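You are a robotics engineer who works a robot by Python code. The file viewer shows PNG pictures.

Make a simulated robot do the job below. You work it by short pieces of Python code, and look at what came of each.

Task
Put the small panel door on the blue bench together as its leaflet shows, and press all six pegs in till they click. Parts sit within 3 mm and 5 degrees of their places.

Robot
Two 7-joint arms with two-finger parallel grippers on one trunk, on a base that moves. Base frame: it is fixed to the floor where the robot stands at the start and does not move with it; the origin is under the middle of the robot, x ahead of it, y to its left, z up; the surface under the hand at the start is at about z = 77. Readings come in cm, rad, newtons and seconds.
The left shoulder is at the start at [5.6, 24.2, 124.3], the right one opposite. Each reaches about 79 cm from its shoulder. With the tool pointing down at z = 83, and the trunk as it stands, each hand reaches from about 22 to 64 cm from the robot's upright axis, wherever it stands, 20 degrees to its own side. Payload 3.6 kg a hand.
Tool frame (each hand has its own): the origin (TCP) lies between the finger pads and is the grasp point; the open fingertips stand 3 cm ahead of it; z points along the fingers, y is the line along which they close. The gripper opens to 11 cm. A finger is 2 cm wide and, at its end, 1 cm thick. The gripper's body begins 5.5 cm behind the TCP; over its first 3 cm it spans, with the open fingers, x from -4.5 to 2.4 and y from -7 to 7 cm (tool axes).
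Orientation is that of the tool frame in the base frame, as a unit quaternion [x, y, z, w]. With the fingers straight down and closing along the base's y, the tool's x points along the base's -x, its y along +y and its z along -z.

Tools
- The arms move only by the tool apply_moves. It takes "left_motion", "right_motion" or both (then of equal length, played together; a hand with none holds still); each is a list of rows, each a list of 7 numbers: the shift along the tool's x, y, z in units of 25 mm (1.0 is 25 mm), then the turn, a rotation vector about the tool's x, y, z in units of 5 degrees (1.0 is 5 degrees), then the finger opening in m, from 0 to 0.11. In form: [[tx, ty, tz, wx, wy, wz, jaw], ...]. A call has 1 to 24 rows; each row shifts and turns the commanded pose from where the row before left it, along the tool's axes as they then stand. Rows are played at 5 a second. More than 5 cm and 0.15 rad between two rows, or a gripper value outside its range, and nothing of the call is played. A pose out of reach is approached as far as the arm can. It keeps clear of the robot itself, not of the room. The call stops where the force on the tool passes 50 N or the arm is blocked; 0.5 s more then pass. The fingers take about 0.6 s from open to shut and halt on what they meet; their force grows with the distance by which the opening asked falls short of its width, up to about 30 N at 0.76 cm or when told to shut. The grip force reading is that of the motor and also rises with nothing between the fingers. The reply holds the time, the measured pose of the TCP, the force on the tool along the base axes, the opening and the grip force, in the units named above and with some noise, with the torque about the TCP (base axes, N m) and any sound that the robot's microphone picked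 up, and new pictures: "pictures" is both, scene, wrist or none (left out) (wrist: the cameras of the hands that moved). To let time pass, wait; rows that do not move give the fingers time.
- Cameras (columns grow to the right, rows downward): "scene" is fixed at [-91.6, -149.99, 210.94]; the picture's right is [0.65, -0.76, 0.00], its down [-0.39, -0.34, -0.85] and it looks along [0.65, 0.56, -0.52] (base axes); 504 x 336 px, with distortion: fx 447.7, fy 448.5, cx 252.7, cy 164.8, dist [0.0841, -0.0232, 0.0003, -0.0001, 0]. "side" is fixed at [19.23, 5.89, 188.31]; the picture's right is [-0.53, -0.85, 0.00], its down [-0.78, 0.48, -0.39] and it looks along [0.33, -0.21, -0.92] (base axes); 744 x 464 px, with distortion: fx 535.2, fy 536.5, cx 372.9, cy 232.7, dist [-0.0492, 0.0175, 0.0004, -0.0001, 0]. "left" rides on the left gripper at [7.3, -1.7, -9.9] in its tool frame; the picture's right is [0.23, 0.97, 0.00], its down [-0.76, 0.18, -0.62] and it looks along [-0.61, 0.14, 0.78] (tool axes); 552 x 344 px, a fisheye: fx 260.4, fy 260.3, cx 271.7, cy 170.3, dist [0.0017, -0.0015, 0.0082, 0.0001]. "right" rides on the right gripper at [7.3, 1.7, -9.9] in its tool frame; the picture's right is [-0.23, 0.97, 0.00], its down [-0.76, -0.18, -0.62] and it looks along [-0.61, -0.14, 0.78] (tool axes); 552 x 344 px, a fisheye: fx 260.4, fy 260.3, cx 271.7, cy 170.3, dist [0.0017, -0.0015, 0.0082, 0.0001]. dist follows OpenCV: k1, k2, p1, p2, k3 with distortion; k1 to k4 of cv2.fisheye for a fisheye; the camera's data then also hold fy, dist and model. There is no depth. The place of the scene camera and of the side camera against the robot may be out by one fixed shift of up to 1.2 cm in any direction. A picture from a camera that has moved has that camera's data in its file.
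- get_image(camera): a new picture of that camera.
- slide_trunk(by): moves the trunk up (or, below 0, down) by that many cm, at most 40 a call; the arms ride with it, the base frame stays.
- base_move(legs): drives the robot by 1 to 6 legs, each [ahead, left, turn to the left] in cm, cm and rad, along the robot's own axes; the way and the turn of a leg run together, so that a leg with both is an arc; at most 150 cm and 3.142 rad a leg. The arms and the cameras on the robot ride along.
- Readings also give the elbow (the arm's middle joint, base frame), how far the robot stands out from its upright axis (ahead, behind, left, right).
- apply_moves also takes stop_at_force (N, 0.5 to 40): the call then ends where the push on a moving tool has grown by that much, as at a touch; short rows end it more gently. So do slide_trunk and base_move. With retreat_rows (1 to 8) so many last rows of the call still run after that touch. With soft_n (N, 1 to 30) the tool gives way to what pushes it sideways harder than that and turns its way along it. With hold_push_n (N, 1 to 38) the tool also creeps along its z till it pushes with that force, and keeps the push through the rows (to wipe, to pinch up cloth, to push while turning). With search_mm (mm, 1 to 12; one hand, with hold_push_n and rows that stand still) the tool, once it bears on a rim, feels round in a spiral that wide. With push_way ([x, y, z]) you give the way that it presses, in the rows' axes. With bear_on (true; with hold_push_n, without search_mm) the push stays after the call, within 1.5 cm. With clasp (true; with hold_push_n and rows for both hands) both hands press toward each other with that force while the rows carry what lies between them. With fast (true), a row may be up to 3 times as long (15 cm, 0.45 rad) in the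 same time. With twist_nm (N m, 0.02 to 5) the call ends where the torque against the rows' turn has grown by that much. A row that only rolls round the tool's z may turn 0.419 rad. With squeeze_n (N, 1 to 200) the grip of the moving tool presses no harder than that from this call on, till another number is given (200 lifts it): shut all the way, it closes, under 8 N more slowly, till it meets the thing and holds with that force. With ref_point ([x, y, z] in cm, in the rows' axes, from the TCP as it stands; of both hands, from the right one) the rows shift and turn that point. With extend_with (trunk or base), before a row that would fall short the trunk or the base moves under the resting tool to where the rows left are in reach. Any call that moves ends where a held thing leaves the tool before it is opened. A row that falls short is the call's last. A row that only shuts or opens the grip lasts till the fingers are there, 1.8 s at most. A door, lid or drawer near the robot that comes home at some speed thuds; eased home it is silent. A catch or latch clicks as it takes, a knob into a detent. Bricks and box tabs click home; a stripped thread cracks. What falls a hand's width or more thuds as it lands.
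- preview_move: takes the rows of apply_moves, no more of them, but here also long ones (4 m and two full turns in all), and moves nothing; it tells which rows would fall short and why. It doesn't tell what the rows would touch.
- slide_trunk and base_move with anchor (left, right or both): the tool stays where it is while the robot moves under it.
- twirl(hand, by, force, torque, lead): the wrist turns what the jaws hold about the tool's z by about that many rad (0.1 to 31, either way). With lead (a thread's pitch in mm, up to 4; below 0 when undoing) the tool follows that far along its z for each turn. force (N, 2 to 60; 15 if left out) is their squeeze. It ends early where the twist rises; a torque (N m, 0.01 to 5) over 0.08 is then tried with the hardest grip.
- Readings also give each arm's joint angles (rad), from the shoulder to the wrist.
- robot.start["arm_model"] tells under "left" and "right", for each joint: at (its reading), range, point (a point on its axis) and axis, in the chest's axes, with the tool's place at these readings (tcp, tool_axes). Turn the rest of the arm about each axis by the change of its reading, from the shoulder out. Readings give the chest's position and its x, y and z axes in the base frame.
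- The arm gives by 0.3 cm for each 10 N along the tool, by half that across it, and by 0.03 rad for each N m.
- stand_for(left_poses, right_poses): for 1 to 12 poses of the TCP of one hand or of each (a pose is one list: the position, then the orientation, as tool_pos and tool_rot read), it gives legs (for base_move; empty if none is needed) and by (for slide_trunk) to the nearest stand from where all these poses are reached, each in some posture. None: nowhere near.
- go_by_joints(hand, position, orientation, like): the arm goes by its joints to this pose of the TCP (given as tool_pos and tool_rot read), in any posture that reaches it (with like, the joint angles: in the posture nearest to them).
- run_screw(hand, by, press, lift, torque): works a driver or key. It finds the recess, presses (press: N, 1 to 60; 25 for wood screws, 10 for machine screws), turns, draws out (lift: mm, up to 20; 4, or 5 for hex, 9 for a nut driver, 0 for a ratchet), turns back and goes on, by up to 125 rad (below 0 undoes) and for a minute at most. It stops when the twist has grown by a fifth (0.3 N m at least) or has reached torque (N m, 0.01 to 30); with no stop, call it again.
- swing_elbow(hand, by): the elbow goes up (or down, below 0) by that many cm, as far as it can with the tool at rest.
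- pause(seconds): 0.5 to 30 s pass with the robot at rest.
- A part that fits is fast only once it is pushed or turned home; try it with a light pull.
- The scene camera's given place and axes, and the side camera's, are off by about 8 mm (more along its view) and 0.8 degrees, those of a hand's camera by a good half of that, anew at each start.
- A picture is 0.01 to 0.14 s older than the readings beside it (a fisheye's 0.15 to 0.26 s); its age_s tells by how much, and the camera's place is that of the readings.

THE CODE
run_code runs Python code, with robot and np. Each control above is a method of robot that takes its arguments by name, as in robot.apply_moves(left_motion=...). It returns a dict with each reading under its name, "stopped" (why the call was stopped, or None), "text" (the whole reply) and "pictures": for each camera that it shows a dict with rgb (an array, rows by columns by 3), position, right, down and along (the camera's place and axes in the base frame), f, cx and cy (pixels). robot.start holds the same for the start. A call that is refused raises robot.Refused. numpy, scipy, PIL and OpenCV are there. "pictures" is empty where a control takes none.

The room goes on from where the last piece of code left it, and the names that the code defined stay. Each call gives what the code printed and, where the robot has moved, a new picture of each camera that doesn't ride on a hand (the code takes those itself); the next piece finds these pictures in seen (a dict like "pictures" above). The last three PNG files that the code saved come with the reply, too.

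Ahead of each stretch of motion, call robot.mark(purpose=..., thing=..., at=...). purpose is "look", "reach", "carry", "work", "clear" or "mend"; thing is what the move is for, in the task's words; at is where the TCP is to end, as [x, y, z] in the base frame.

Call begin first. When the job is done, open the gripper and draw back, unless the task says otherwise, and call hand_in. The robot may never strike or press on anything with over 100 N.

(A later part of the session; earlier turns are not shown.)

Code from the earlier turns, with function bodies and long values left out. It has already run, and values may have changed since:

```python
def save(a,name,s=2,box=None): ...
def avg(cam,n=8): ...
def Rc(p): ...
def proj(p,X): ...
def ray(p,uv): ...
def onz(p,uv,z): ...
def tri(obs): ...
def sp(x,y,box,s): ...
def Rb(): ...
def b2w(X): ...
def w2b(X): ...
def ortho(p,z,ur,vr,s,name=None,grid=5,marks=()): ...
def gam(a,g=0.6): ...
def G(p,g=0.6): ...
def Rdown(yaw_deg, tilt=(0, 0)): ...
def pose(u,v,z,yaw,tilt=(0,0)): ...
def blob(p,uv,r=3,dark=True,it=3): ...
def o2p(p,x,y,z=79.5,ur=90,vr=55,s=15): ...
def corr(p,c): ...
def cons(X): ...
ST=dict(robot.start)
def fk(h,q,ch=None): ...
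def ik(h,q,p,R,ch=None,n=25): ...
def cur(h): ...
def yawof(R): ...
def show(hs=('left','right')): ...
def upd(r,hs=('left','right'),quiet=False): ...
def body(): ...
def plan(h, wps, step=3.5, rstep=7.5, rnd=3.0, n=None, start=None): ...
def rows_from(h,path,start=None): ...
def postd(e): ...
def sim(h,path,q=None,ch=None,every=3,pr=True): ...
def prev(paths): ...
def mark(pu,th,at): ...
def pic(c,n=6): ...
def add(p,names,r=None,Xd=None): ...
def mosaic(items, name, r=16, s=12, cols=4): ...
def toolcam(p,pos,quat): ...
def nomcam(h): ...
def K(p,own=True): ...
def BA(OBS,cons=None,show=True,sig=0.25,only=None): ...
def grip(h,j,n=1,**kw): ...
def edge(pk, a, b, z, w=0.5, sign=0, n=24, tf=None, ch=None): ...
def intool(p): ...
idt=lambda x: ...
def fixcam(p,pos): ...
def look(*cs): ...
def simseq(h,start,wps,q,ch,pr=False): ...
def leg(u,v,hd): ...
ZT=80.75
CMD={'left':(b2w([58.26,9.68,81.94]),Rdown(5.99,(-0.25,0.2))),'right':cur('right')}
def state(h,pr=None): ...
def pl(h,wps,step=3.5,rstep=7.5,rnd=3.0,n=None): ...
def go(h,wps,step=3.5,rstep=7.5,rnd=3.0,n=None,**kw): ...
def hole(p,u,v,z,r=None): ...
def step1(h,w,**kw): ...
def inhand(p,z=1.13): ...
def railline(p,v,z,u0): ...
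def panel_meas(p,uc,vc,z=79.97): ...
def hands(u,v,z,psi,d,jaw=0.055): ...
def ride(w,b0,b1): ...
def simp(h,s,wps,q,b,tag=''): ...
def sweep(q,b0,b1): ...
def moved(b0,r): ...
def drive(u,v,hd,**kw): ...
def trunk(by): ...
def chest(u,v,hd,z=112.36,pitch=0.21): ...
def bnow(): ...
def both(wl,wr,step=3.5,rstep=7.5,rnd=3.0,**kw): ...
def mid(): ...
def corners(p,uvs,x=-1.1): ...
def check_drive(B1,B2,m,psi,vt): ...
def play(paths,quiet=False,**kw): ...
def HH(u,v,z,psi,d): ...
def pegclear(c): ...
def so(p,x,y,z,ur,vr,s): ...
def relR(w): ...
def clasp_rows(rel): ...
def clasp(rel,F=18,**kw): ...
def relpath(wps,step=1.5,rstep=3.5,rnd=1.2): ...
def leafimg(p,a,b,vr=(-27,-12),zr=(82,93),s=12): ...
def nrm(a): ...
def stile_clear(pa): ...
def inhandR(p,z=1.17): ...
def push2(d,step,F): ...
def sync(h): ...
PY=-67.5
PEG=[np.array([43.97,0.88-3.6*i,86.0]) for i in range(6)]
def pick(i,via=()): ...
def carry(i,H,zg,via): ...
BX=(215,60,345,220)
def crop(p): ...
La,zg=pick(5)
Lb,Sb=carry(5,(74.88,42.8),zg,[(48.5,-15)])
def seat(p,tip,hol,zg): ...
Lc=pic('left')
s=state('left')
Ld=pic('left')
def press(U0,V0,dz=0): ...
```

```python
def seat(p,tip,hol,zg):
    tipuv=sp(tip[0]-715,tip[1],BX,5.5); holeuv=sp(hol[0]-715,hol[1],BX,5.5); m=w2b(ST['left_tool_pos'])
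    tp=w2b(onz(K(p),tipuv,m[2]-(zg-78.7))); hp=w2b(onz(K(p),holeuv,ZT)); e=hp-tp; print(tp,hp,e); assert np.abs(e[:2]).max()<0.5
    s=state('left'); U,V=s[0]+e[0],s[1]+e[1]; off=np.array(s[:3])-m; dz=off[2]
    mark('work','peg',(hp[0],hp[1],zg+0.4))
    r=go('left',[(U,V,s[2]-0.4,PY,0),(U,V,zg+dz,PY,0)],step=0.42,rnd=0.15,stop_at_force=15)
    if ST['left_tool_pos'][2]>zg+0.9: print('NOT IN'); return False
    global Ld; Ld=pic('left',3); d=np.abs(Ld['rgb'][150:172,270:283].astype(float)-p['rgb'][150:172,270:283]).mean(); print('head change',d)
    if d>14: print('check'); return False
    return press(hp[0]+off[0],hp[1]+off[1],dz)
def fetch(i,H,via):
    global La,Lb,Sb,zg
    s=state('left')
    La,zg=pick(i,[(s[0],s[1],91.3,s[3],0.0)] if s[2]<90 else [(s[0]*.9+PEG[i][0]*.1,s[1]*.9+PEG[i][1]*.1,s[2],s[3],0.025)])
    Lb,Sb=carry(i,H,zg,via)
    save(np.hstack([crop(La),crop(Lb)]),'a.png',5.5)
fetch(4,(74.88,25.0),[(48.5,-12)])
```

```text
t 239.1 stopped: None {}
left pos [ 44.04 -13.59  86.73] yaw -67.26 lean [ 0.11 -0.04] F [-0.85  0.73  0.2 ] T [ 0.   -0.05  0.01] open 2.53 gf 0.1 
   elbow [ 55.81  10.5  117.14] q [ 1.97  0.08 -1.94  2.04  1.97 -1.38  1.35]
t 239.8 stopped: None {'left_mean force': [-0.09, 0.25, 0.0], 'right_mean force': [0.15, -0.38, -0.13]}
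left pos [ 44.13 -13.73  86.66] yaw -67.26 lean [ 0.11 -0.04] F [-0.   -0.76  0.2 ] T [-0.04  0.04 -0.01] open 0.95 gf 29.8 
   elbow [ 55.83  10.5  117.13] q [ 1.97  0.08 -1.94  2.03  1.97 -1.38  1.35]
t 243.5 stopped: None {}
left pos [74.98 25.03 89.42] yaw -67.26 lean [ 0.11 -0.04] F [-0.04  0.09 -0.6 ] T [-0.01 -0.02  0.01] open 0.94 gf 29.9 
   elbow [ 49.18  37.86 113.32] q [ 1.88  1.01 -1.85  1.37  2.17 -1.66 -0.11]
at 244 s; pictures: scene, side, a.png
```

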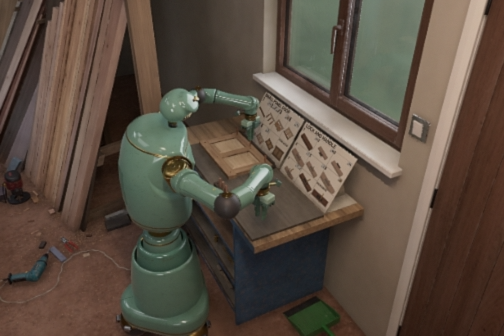

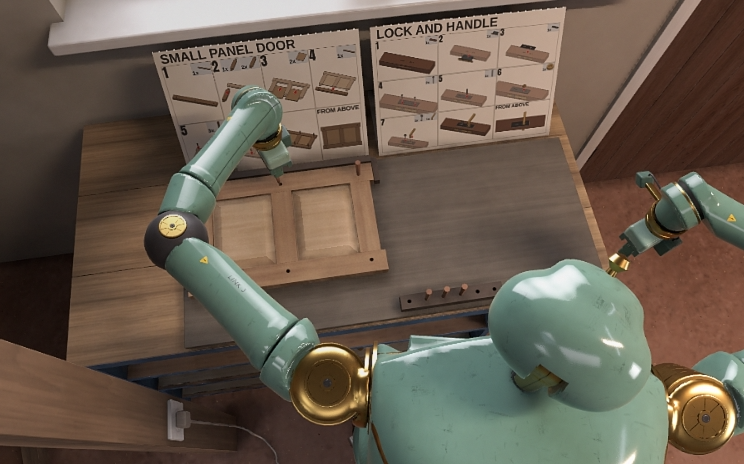

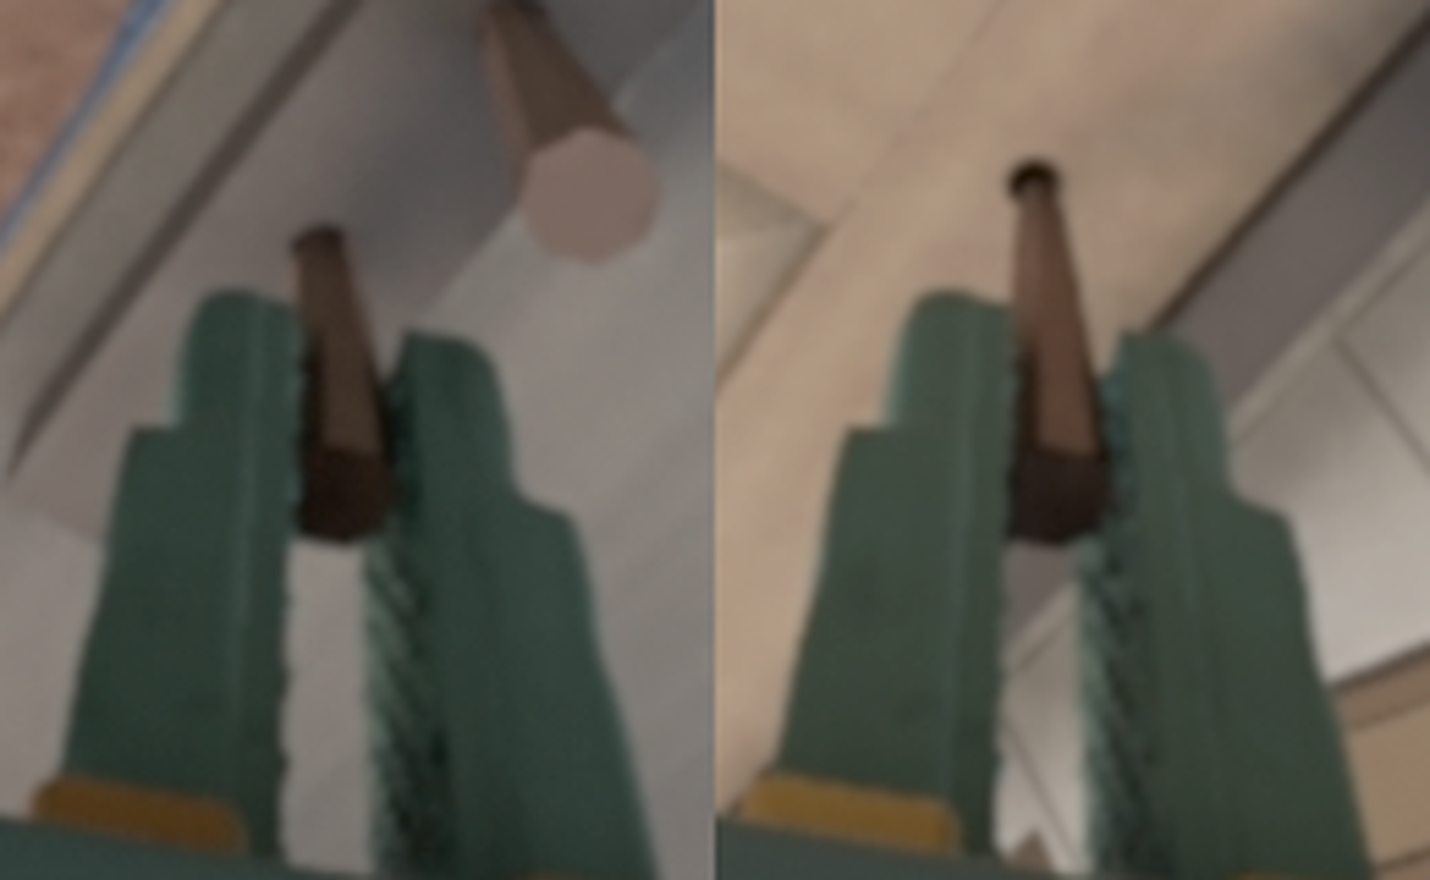

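```python
print(seat(Lb,(1034,189),(1033,183),zg))
save(np.hstack([crop(Lb),crop(Ld)]),'a.png',4)
```

```text
[74.71 25.24 81.48] [74.82 25.07 80.75] [ 0.11 -0.17 -0.73]
t 246.0 stopped: None {}
left pos [75.   24.68 87.3 ] yaw -67.18 lean [ 0.11 -0.04] F [-0.52  0.21  9.6 ] T [ 0.09  0.03 -0.01] open 0.94 gf 30.7 
   elbow [ 49.52  37.04 112.58] q [ 1.83  1.   -1.85  1.36  2.12 -1.6  -0.14]
head change 5.476689976689976
above [74.73 25.03 90.62]
t 250.7 stopped: None {'heard': 'snap'}
left pos [74.83 24.91 89.  ] yaw -67.26 lean [ 0.57 -0.11] F [-1.04  1.95 26.1 ] T [ 0.15  0.05 -0.01] open 0.0 gf 23.1 
   elbow [ 49.32  37.63 112.9 ] q [ 1.85  1.01 -1.83  1.37  2.14 -1.65 -0.11]
snap
at 251 s; pictures: scene, side, a.png
```

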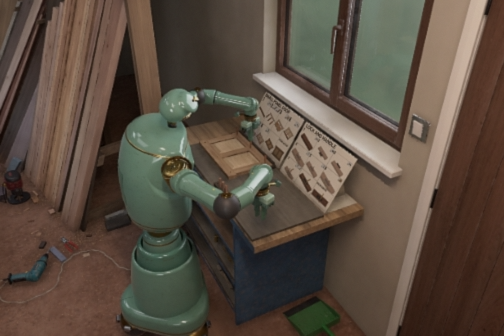

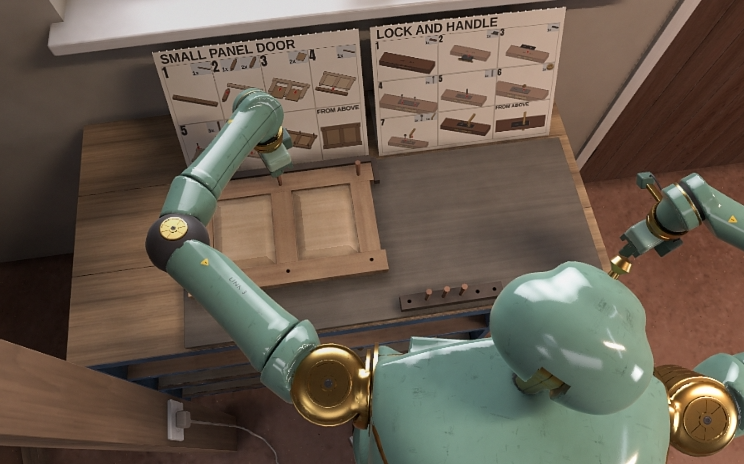

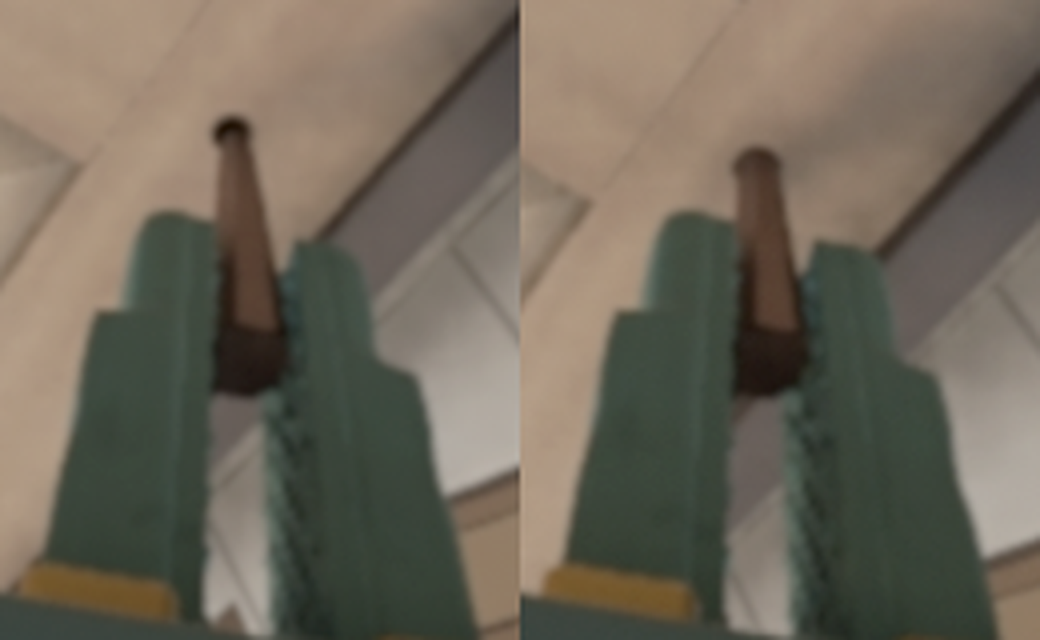

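```python
Bn=bnow(); B7=(6.5,-8.5,5,Bn[3]); s=state('left')
wl=ride([44.3,-9.6,91,PY,0.025,0,0],B7,Bn); print(np.array(wl))
mark('reach','peg',(*PEG[3][:2],86.5))
go('left',[(s[0],s[1],91.3,s[3],0.0),wl],step=3.8,rnd=1.0)
drive(*B7[:3])
L52,S52=look('left','side')
for h in CMD: CMD[h]=cur(h)
HN=[hole(S52,54,v,80.64)[:2] for v in (42.8,25.05,7.3)]; print(HN,hole(Sb,54,25,80.64))
pa=pl('left',[(48,-8.5,90.8,PY,0),(54.07,42.82,90.8,PY,0),(54.07,42.82,86.5,PY,0)]); sim('left',pa,every=4);
```

```text
[ 46.98 -16.73  91.   -84.78   0.03   0.     0.  ]
t 254.6 stopped: None {}
left pos [ 47.16 -16.96  91.34] yaw -84.35 lean [-0.2   0.12] F [-0.11 -0.26  0.1 ] T [ 0.    0.   -0.03] open 2.5 gf 0.1 
   elbow [ 55.24   9.54 118.12] q [ 1.99  0.06 -1.83  1.86  2.16 -1.52  0.94]
t 256.1 stopped: None {}
left pos [44.62 -9.73 91.36] yaw -67.26 lean [-0.4  -0.08] F [ 0.67 -0.8   0.7 ] T [0.02 0.02 0.02] open 2.5 gf 0.0 
   elbow [ 44.42  17.97 118.07] q [ 1.99  0.06 -1.83  1.87  2.16 -1.52  0.94]
right pos [ 50.35 -35.36  92.98] yaw -143.32 lean [-0.06  0.1 ] F [-0.22  0.01  0.5 ] T [-0.    0.01  0.  ] open 2.42 gf 0.0 
   elbow [ 33.7  -58.94 115.86] q [ 2.14  1.2  -1.99  2.2  -2.04  1.71 -0.11]
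left cmd-meas [-0.15  0.05 -0.46] [-0.08 -0.4  -0.35]
right cmd-meas [0.16 0.07 0.1 ] [-0.03  0.13  0.17]
base [ 6.34 -8.91] hd 5.2 chest [ 14.03  -7.79 112.62] pitch 0.207 [51.1, 32.2, 30.3, 59.4] [-24.0, 52.3]
[array([54.09, 42.81]), array([54.18, 25.81]), array([54.07,  7.28])] [54.05 25.07 80.64]
3 [ 48.74  -2.23  90.8  -67.5 ] q [ 1.97  0.29 -1.85  1.9   2.13 -1.55  0.77] err 0.00 elbow [ 43.57  25.28 117.17] post 32
7 [ 50.3   10.92  90.8  -67.5 ] q [ 1.97  0.69 -1.88  2.02  2.1  -1.6   0.52] err 0.00 elbow [ 37.89  36.28 116.19] post 20
11 [ 51.85  24.07  90.8  -67.5 ] q [ 1.95  1.01 -1.87  1.94  2.11 -1.67  0.16] err 0.00 elbow [ 30.49  42.99 114.7 ] post 14
15 [ 53.41  37.23  90.8  -67.5 ] q [ 1.93  1.18 -1.84  1.67  2.14 -1.72 -0.26] err 0.00 elbow [ 25.9   45.43 113.59] post 11
19 [ 54.07  42.82  86.5  -67.5 ] q [ 1.81  1.18 -1.83  1.47  2.08 -1.6  -0.51] err 0.01 elbow [ 25.96  45.44 111.95] post 11
at 257 s; pictures: scene, side
```

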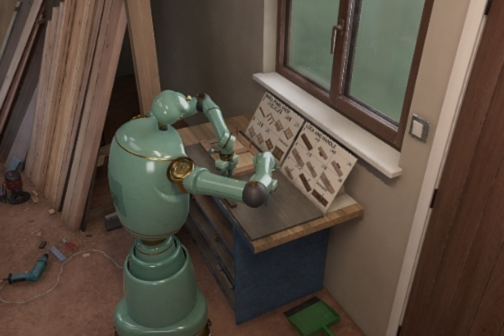

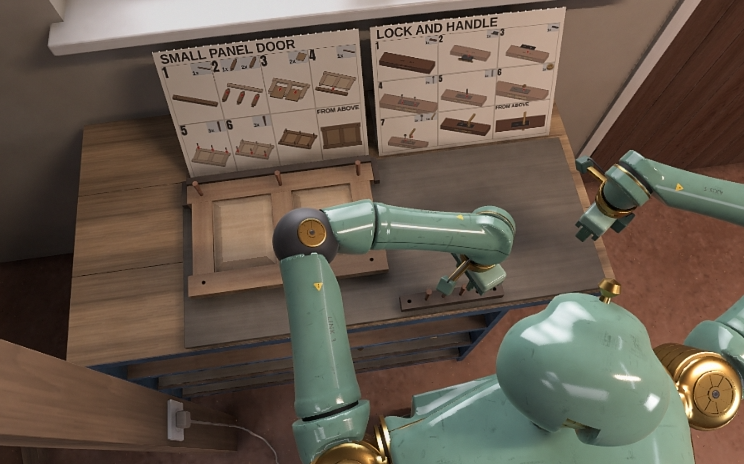

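```python
La,zg=pick(3)
Lb,Sb=carry(3,(54.08,42.82),zg,[(48,-8.3)])
save(np.hstack([crop(La),crop(Lb)]),'a.png',5.5)
```

```text
t 258.5 stopped: None {}
left pos [43.9  -9.9  86.59] yaw -67.42 lean [ 0.23 -0.34] F [-0.43  0.25  0.2 ] T [-0.02  0.02 -0.02] open 2.5 gf 0.1 
   elbow [ 45.01  17.18 115.22] q [ 1.9   0.04 -1.9   1.87  2.01 -1.45  0.97]
t 259.1 stopped: None {'left_mean force': [-0.12, 0.35, 0.23], 'right_mean force': [0.14, -0.02, 0.06]}
left pos [43.85 -9.86 86.64] yaw -67.42 lean [ 0.23 -0.34] F [ 0.33  0.25 -0.1 ] T [0.   0.   0.02] open 0.99 gf 30.1 
   elbow [ 45.22  17.55 114.97] q [ 1.9   0.04 -1.9   1.87  2.01 -1.45  0.97]
t 263.3 stopped: None {}
left pos [54.02 42.64 89.21] yaw -67.59 lean [ 0.21 -0.09] F [ 0.78  0.22 -0.6 ] T [-0.03 -0.07  0.  ] open 0.99 gf 29.8 
   elbow [ 25.41  45.26 112.38] q [ 1.84  1.2  -1.78  1.49  2.12 -1.7  -0.46]
at 264 s; pictures: scene, side, a.png
```

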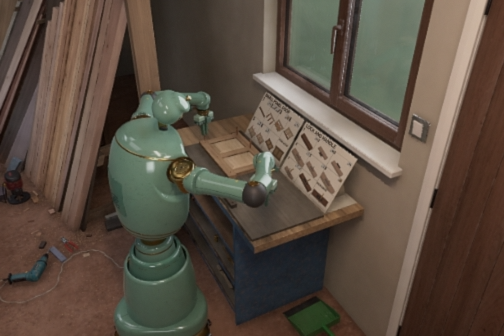

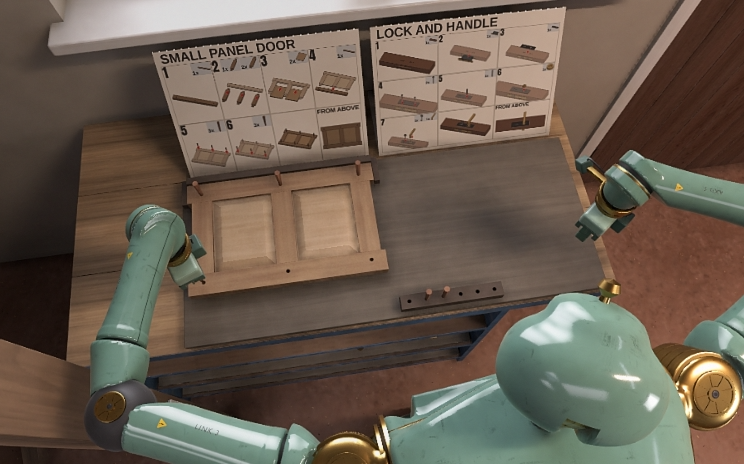

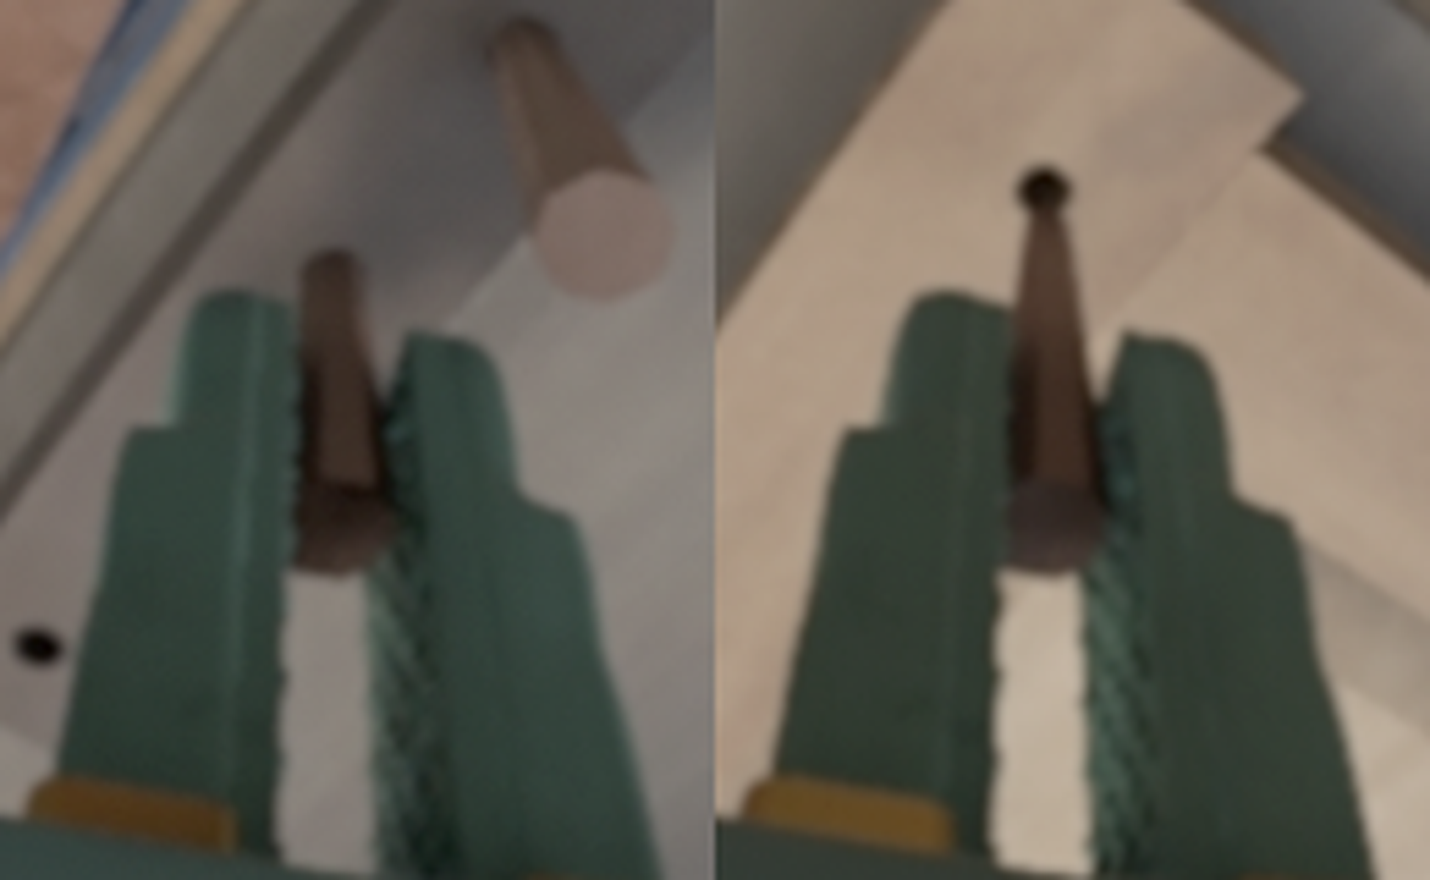

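```python
print(seat(Lb,(1046,214),(1044,190),zg))
```

```text
[54.13 42.62 81.29] [54.04 42.71 80.75] [-0.1   0.09 -0.54]
t 265.8 stopped: None {}
left pos [53.96 42.78 87.05] yaw -67.51 lean [ 0.42 -0.17] F [0.53 0.55 5.3 ] T [-0.01 -0.05  0.  ] open 0.99 gf 29.3 
   elbow [ 25.45  45.15 112.09] q [ 1.81  1.19 -1.82  1.48  2.08 -1.61 -0.5 ]
head change 7.099067599067599
above [53.93 42.94 90.85]
t 270.3 stopped: None {'heard': 'snap'}
left pos [54.07 42.8  89.01] yaw -67.43 lean [0.87 0.01] F [-0.3   0.96 29.2 ] T [ 0.08  0.04 -0.01] open 0.02 gf 23.0 
   elbow [ 25.4   45.49 112.34] q [ 1.83  1.2  -1.79  1.48  2.1  -1.66 -0.48]
snap
at 270 s; pictures: scene, side
```

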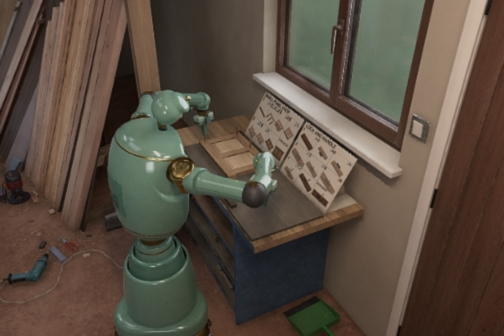

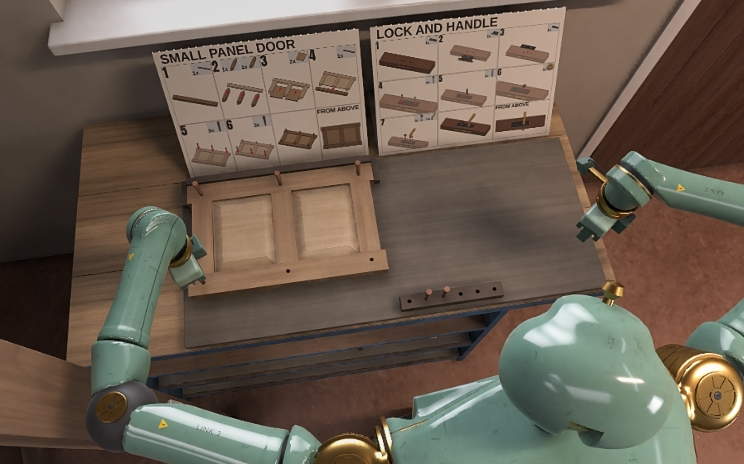

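```python
fetch(2,(54.06,25.06),[(48,-4.7)])
```

```text
t 274.3 stopped: None {}
left pos [43.95 -6.44 86.38] yaw -67.42 lean [0.15 0.06] F [ 0.59 -0.62  0.2 ] T [ 0.    0.   -0.02] open 2.48 gf 0.0 
   elbow [ 44.55  21.34 114.75] q [ 1.88  0.15 -1.89  1.96  1.98 -1.48  0.96]
t 275.0 stopped: None {'left_mean force': [-0.06, -0.06, 0.48], 'right_mean force': [-0.12, 0.04, 0.18]}
left pos [43.95 -6.47 86.41] yaw -67.42 lean [0.15 0.06] F [0.86 0.8  1.1 ] T [0.03 0.01 0.  ] open 0.99 gf 29.8 
   elbow [ 44.84  20.82 115.04] q [ 1.88  0.15 -1.89  1.96  1.98 -1.48  0.96]
t 278.0 stopped: None {}
left pos [54.02 25.11 89.22] yaw -67.59 lean [0.15 0.06] F [0.41 0.06 0.6 ] T [ 0.01 -0.02 -0.06] open 0.99 gf 30.0 
   elbow [ 31.18  42.5  113.38] q [ 1.88  0.98 -1.83  1.84  2.07 -1.66  0.08]
at 279 s; pictures: scene, side, a.png
```

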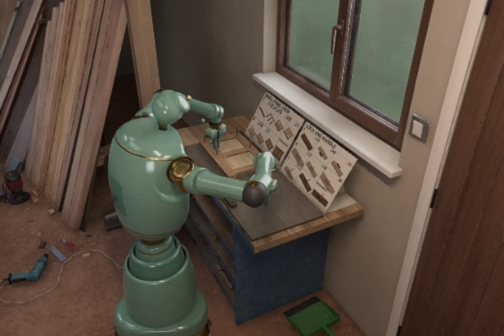

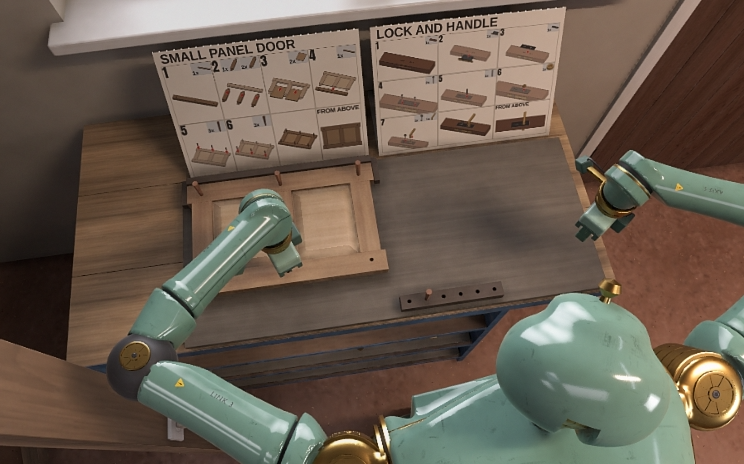

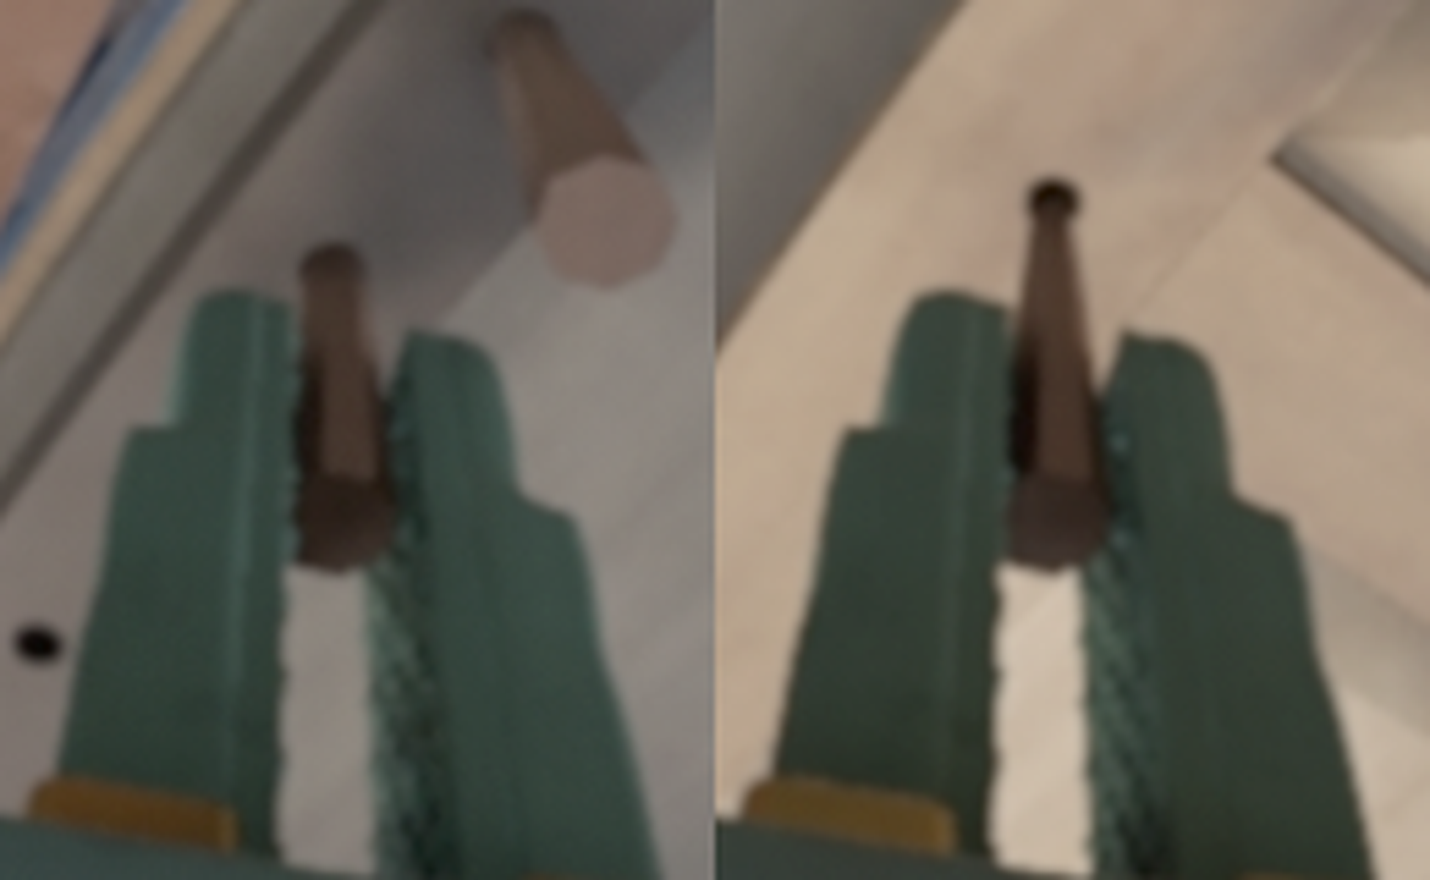

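```python
from PIL import Image
im=np.array(Image.open('a.png').convert('RGB')).astype(float)
c=im[150:270,994:1114]
c=(255*(c/255)**0.55).astype(np.uint8)
Image.fromarray(c).resize((720,720),Image.BICUBIC).save('b.png'); print(zg)
```

```text
86.41
at 279 s; pictures: b.png
```

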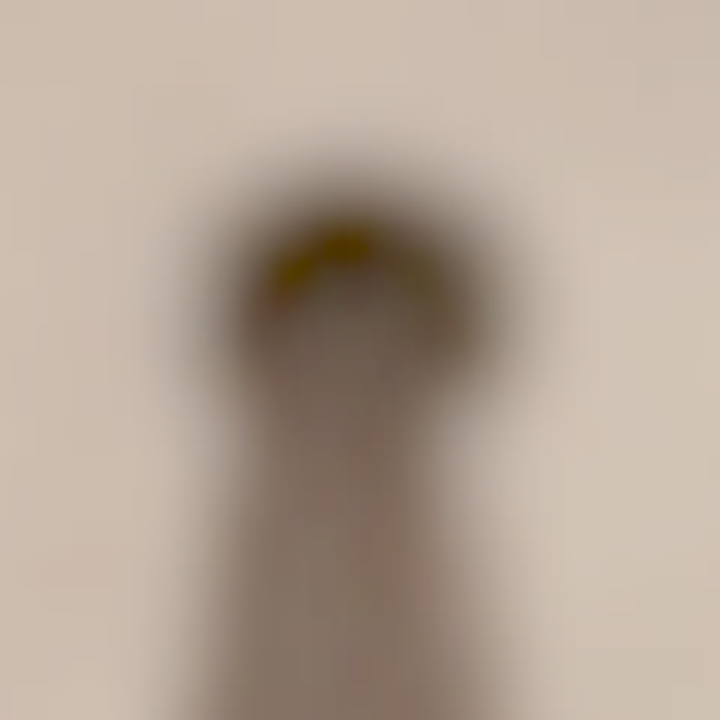

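```python
print(seat(Lb,(1051.5,209),(1054,200),zg))
```

```text
[54.06 25.33 81.53] [54.21 25.2  80.75] [ 0.15 -0.13 -0.78]
t 280.7 stopped: None {}
left pos [54.12 24.65 86.9 ] yaw -67.75 lean [0.26 0.02] F [ 0.25 -0.33 12.6 ] T [-0.03 -0.02  0.03] open 0.99 gf 30.3 
   elbow [ 31.88  41.83 112.58] q [ 1.82  0.96 -1.83  1.81  2.01 -1.6   0.06]
head change 2.149184149184149
above [54.18 25.01 90.63]
t 285.0 stopped: None {'heard': 'snap'}
left pos [54.2  25.02 89.09] yaw -67.59 lean [0.66 0.1 ] F [-0.76  2.83 29.2 ] T [ 0.15  0.08 -0.02] open 0.0 gf 22.9 
   elbow [ 31.51  42.33 112.99] q [ 1.85  0.98 -1.81  1.82  2.06 -1.65  0.07]
snap
at 285 s; pictures: scene, side
```

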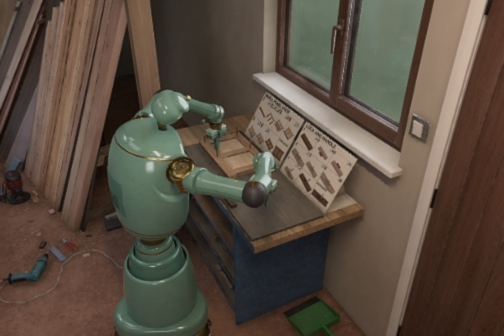

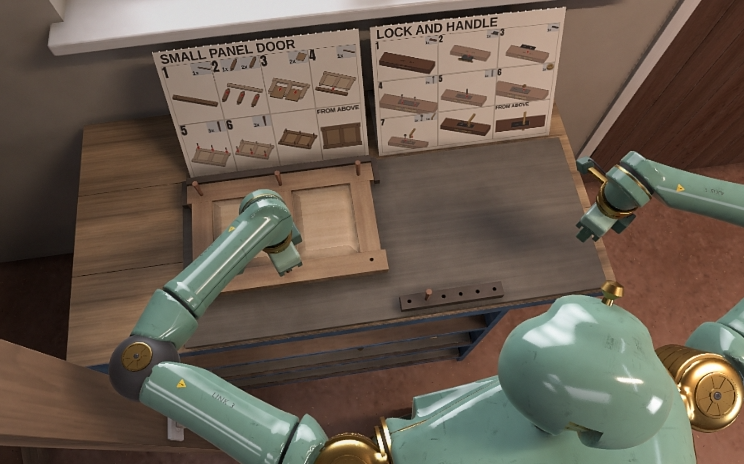

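```python
fetch(1,(54.15,7.28),[])
im=np.array(Image.open('a.png').convert('RGB')).astype(float)
c=im[150:270,994:1114]
c=(255*(c/255)**0.55).astype(np.uint8)
Image.fromarray(c).resize((720,720),Image.BICUBIC).save('b.png'); print(zg)
```

```text
t 287.8 stopped: None {}
left pos [44.01 -2.98 86.37] yaw -67.42 lean [-0.06  0.15] F [-0.34  0.29 -0.2 ] T [ 0.   -0.01  0.01] open 2.46 gf 0.1 
   elbow [ 44.    24.46 114.52] q [ 1.88  0.27 -1.9   2.04  1.96 -1.5   0.94]
t 288.4 stopped: None {'left_mean force': [-0.13, 0.28, 0.05], 'right_mean force': [0.02, -0.02, -0.59]}
left pos [43.96 -2.9  86.4 ] yaw -67.26 lean [ 0.47 -0.07] F [-0.43  0.25 -0.4 ] T [ 0.01 -0.02 -0.01] open 0.98 gf 29.4 
   elbow [ 44.07  24.55 114.28] q [ 1.88  0.27 -1.9   2.05  1.95 -1.5   0.95]
t 290.4 stopped: None {}
left pos [53.99  7.16 89.16] yaw -67.42 lean [ 0.17 -0.19] F [-0.02 -0.98  0.2 ] T [-0.01  0.03  0.  ] open 0.98 gf 30.3 
   elbow [ 40.83  31.96 114.86] q [ 1.89  0.53 -1.84  1.83  2.08 -1.6   0.49]
86.4
at 291 s; pictures: scene, side, a.png, b.png
```

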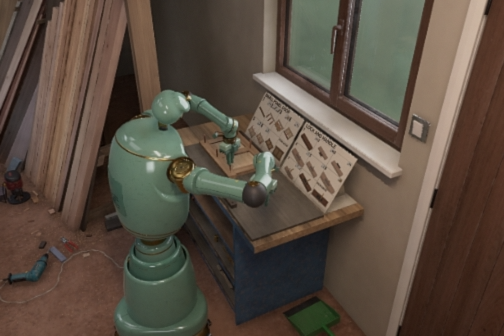

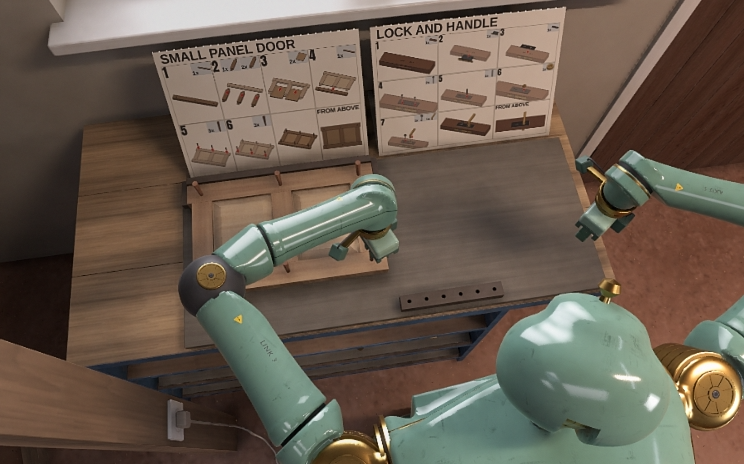

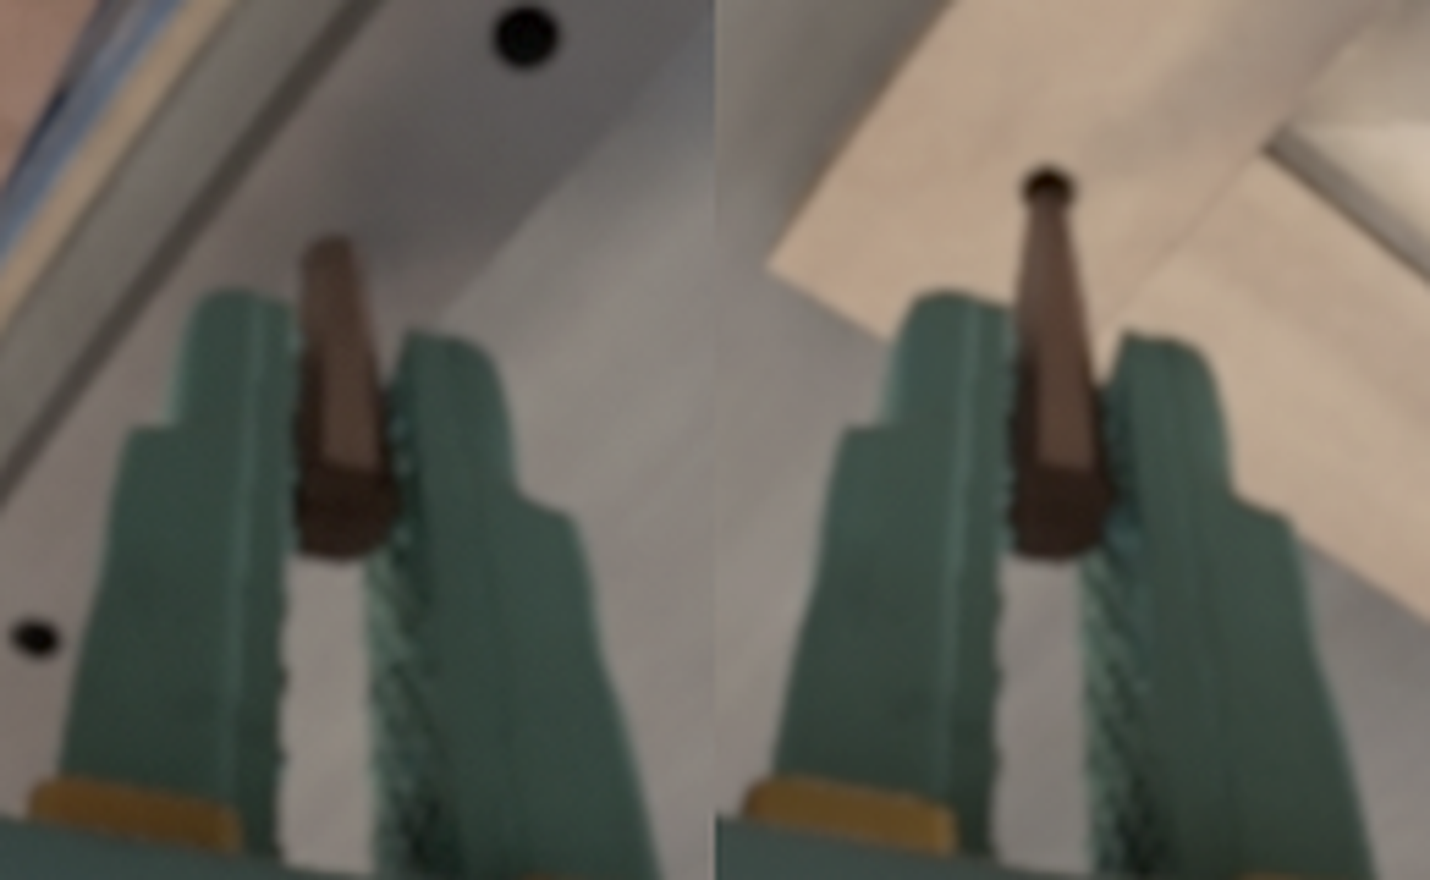

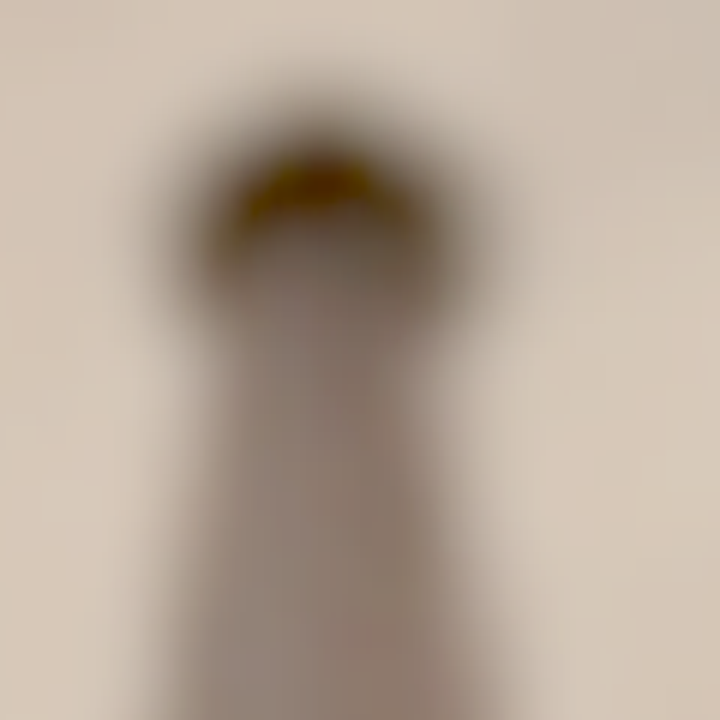

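```python
print(seat(Lb,(1046.5,201),(1048,189),zg))
```

```text
[53.88  7.4  81.47] [53.97  7.32 80.75] [ 0.09 -0.08 -0.72]
t 292.9 stopped: None {}
left pos [54.21  6.91 87.01] yaw -67.43 lean [ 0.53 -0.22] F [ 0.57  0.46 10.5 ] T [ 0.06  0.03 -0.01] open 0.98 gf 30.0 
   elbow [ 41.14  31.76 113.37] q [ 1.84  0.52 -1.85  1.81  2.02 -1.56  0.48]
head change 4.4475524475524475
above [54.13  7.43 90.68]
t 297.4 stopped: None {'heard': 'snap'}
left pos [54.04  7.23 89.05] yaw -67.43 lean [ 0.64 -0.26] F [-1.28  0.98 29.3 ] T [0.08 0.09 0.02] open 0.0 gf 22.8 
   elbow [ 40.5   32.19 114.52] q [ 1.88  0.54 -1.84  1.82  2.06 -1.59  0.48]
snap
at 297 s; pictures: scene, side
```

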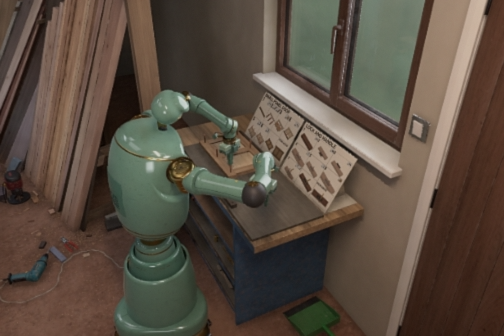

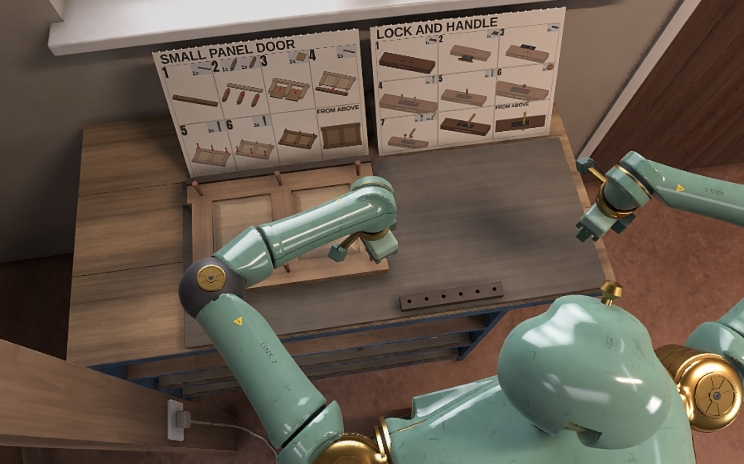

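```python
print(state('left'),state('right'))
```

```text
[np.float64(54.16092198443605), np.float64(7.463777624633764), np.float64(87.64999999999999), np.float64(-67.49999999999999), 0.0, np.float64(0.0), np.float64(0.0)] [np.float64(50.32877883580852), np.float64(-35.34127503212457), np.float64(92.99), np.float64(-143.31890335612212), 0.025, np.float64(0.09942563760821954), np.float64(0.056919820500716735)]
at 297 s; pictures: none, as the robot has not moved
```

```python
mark('clear','peg',(39,12,98))
r=go('left',[(54.1,7.4,92.5,-67.5,0.0),(39,12,98,-67.5,0.08)],rnd=2.0)
show()
S=robot.get_image(camera='side')
p=S['pictures']['side']
Image.fromarray(p['rgb'][140:320,165:415]).resize((1250,900),Image.BICUBIC).save('a.png')
Image.fromarray(p['rgb'][20:185,145:380]).resize((1175,825),Image.BICUBIC).save('b.png')
Lw=robot.get_image(camera='left')['pictures']['left']
Image.fromarray(Lw['rgb']).resize((1104,688),Image.BICUBIC).save('c.png')
```

```text
t 299.7 stopped: None {}
left pos [38.83 12.02 98.06] yaw -67.26 lean [0.19 0.17] F [ 0.13 -0.05 -0.2 ] T [0.   0.   0.02] open 7.99 gf 0.2 
   elbow [ 32.7   40.08 121.31] q [ 2.22  0.86 -1.84  2.45  2.32 -1.68  0.79]
left pos [38.83 12.02 98.06] yaw -67.26 lean [0.19 0.17] F [ 0.13 -0.05 -0.2 ] T [0.   0.   0.02] open 7.99 gf 0.2 
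   elbow [ 32.7   40.08 121.31] q [ 2.22  0.86 -1.84  2.45  2.32 -1.68  0.79]
right pos [ 50.38 -35.25  93.1 ] yaw -143.32 lean [-0.06  0.1 ] F [ 0.47 -0.34  0.3 ] T [-0.01  0.02  0.01] open 2.42 gf 0.1 
   elbow [ 33.64 -58.57 116.39] q [ 2.14  1.2  -1.99  2.2  -2.04  1.71 -0.11]
at 300 s; pictures: scene, side, a.png, b.png, c.png
```

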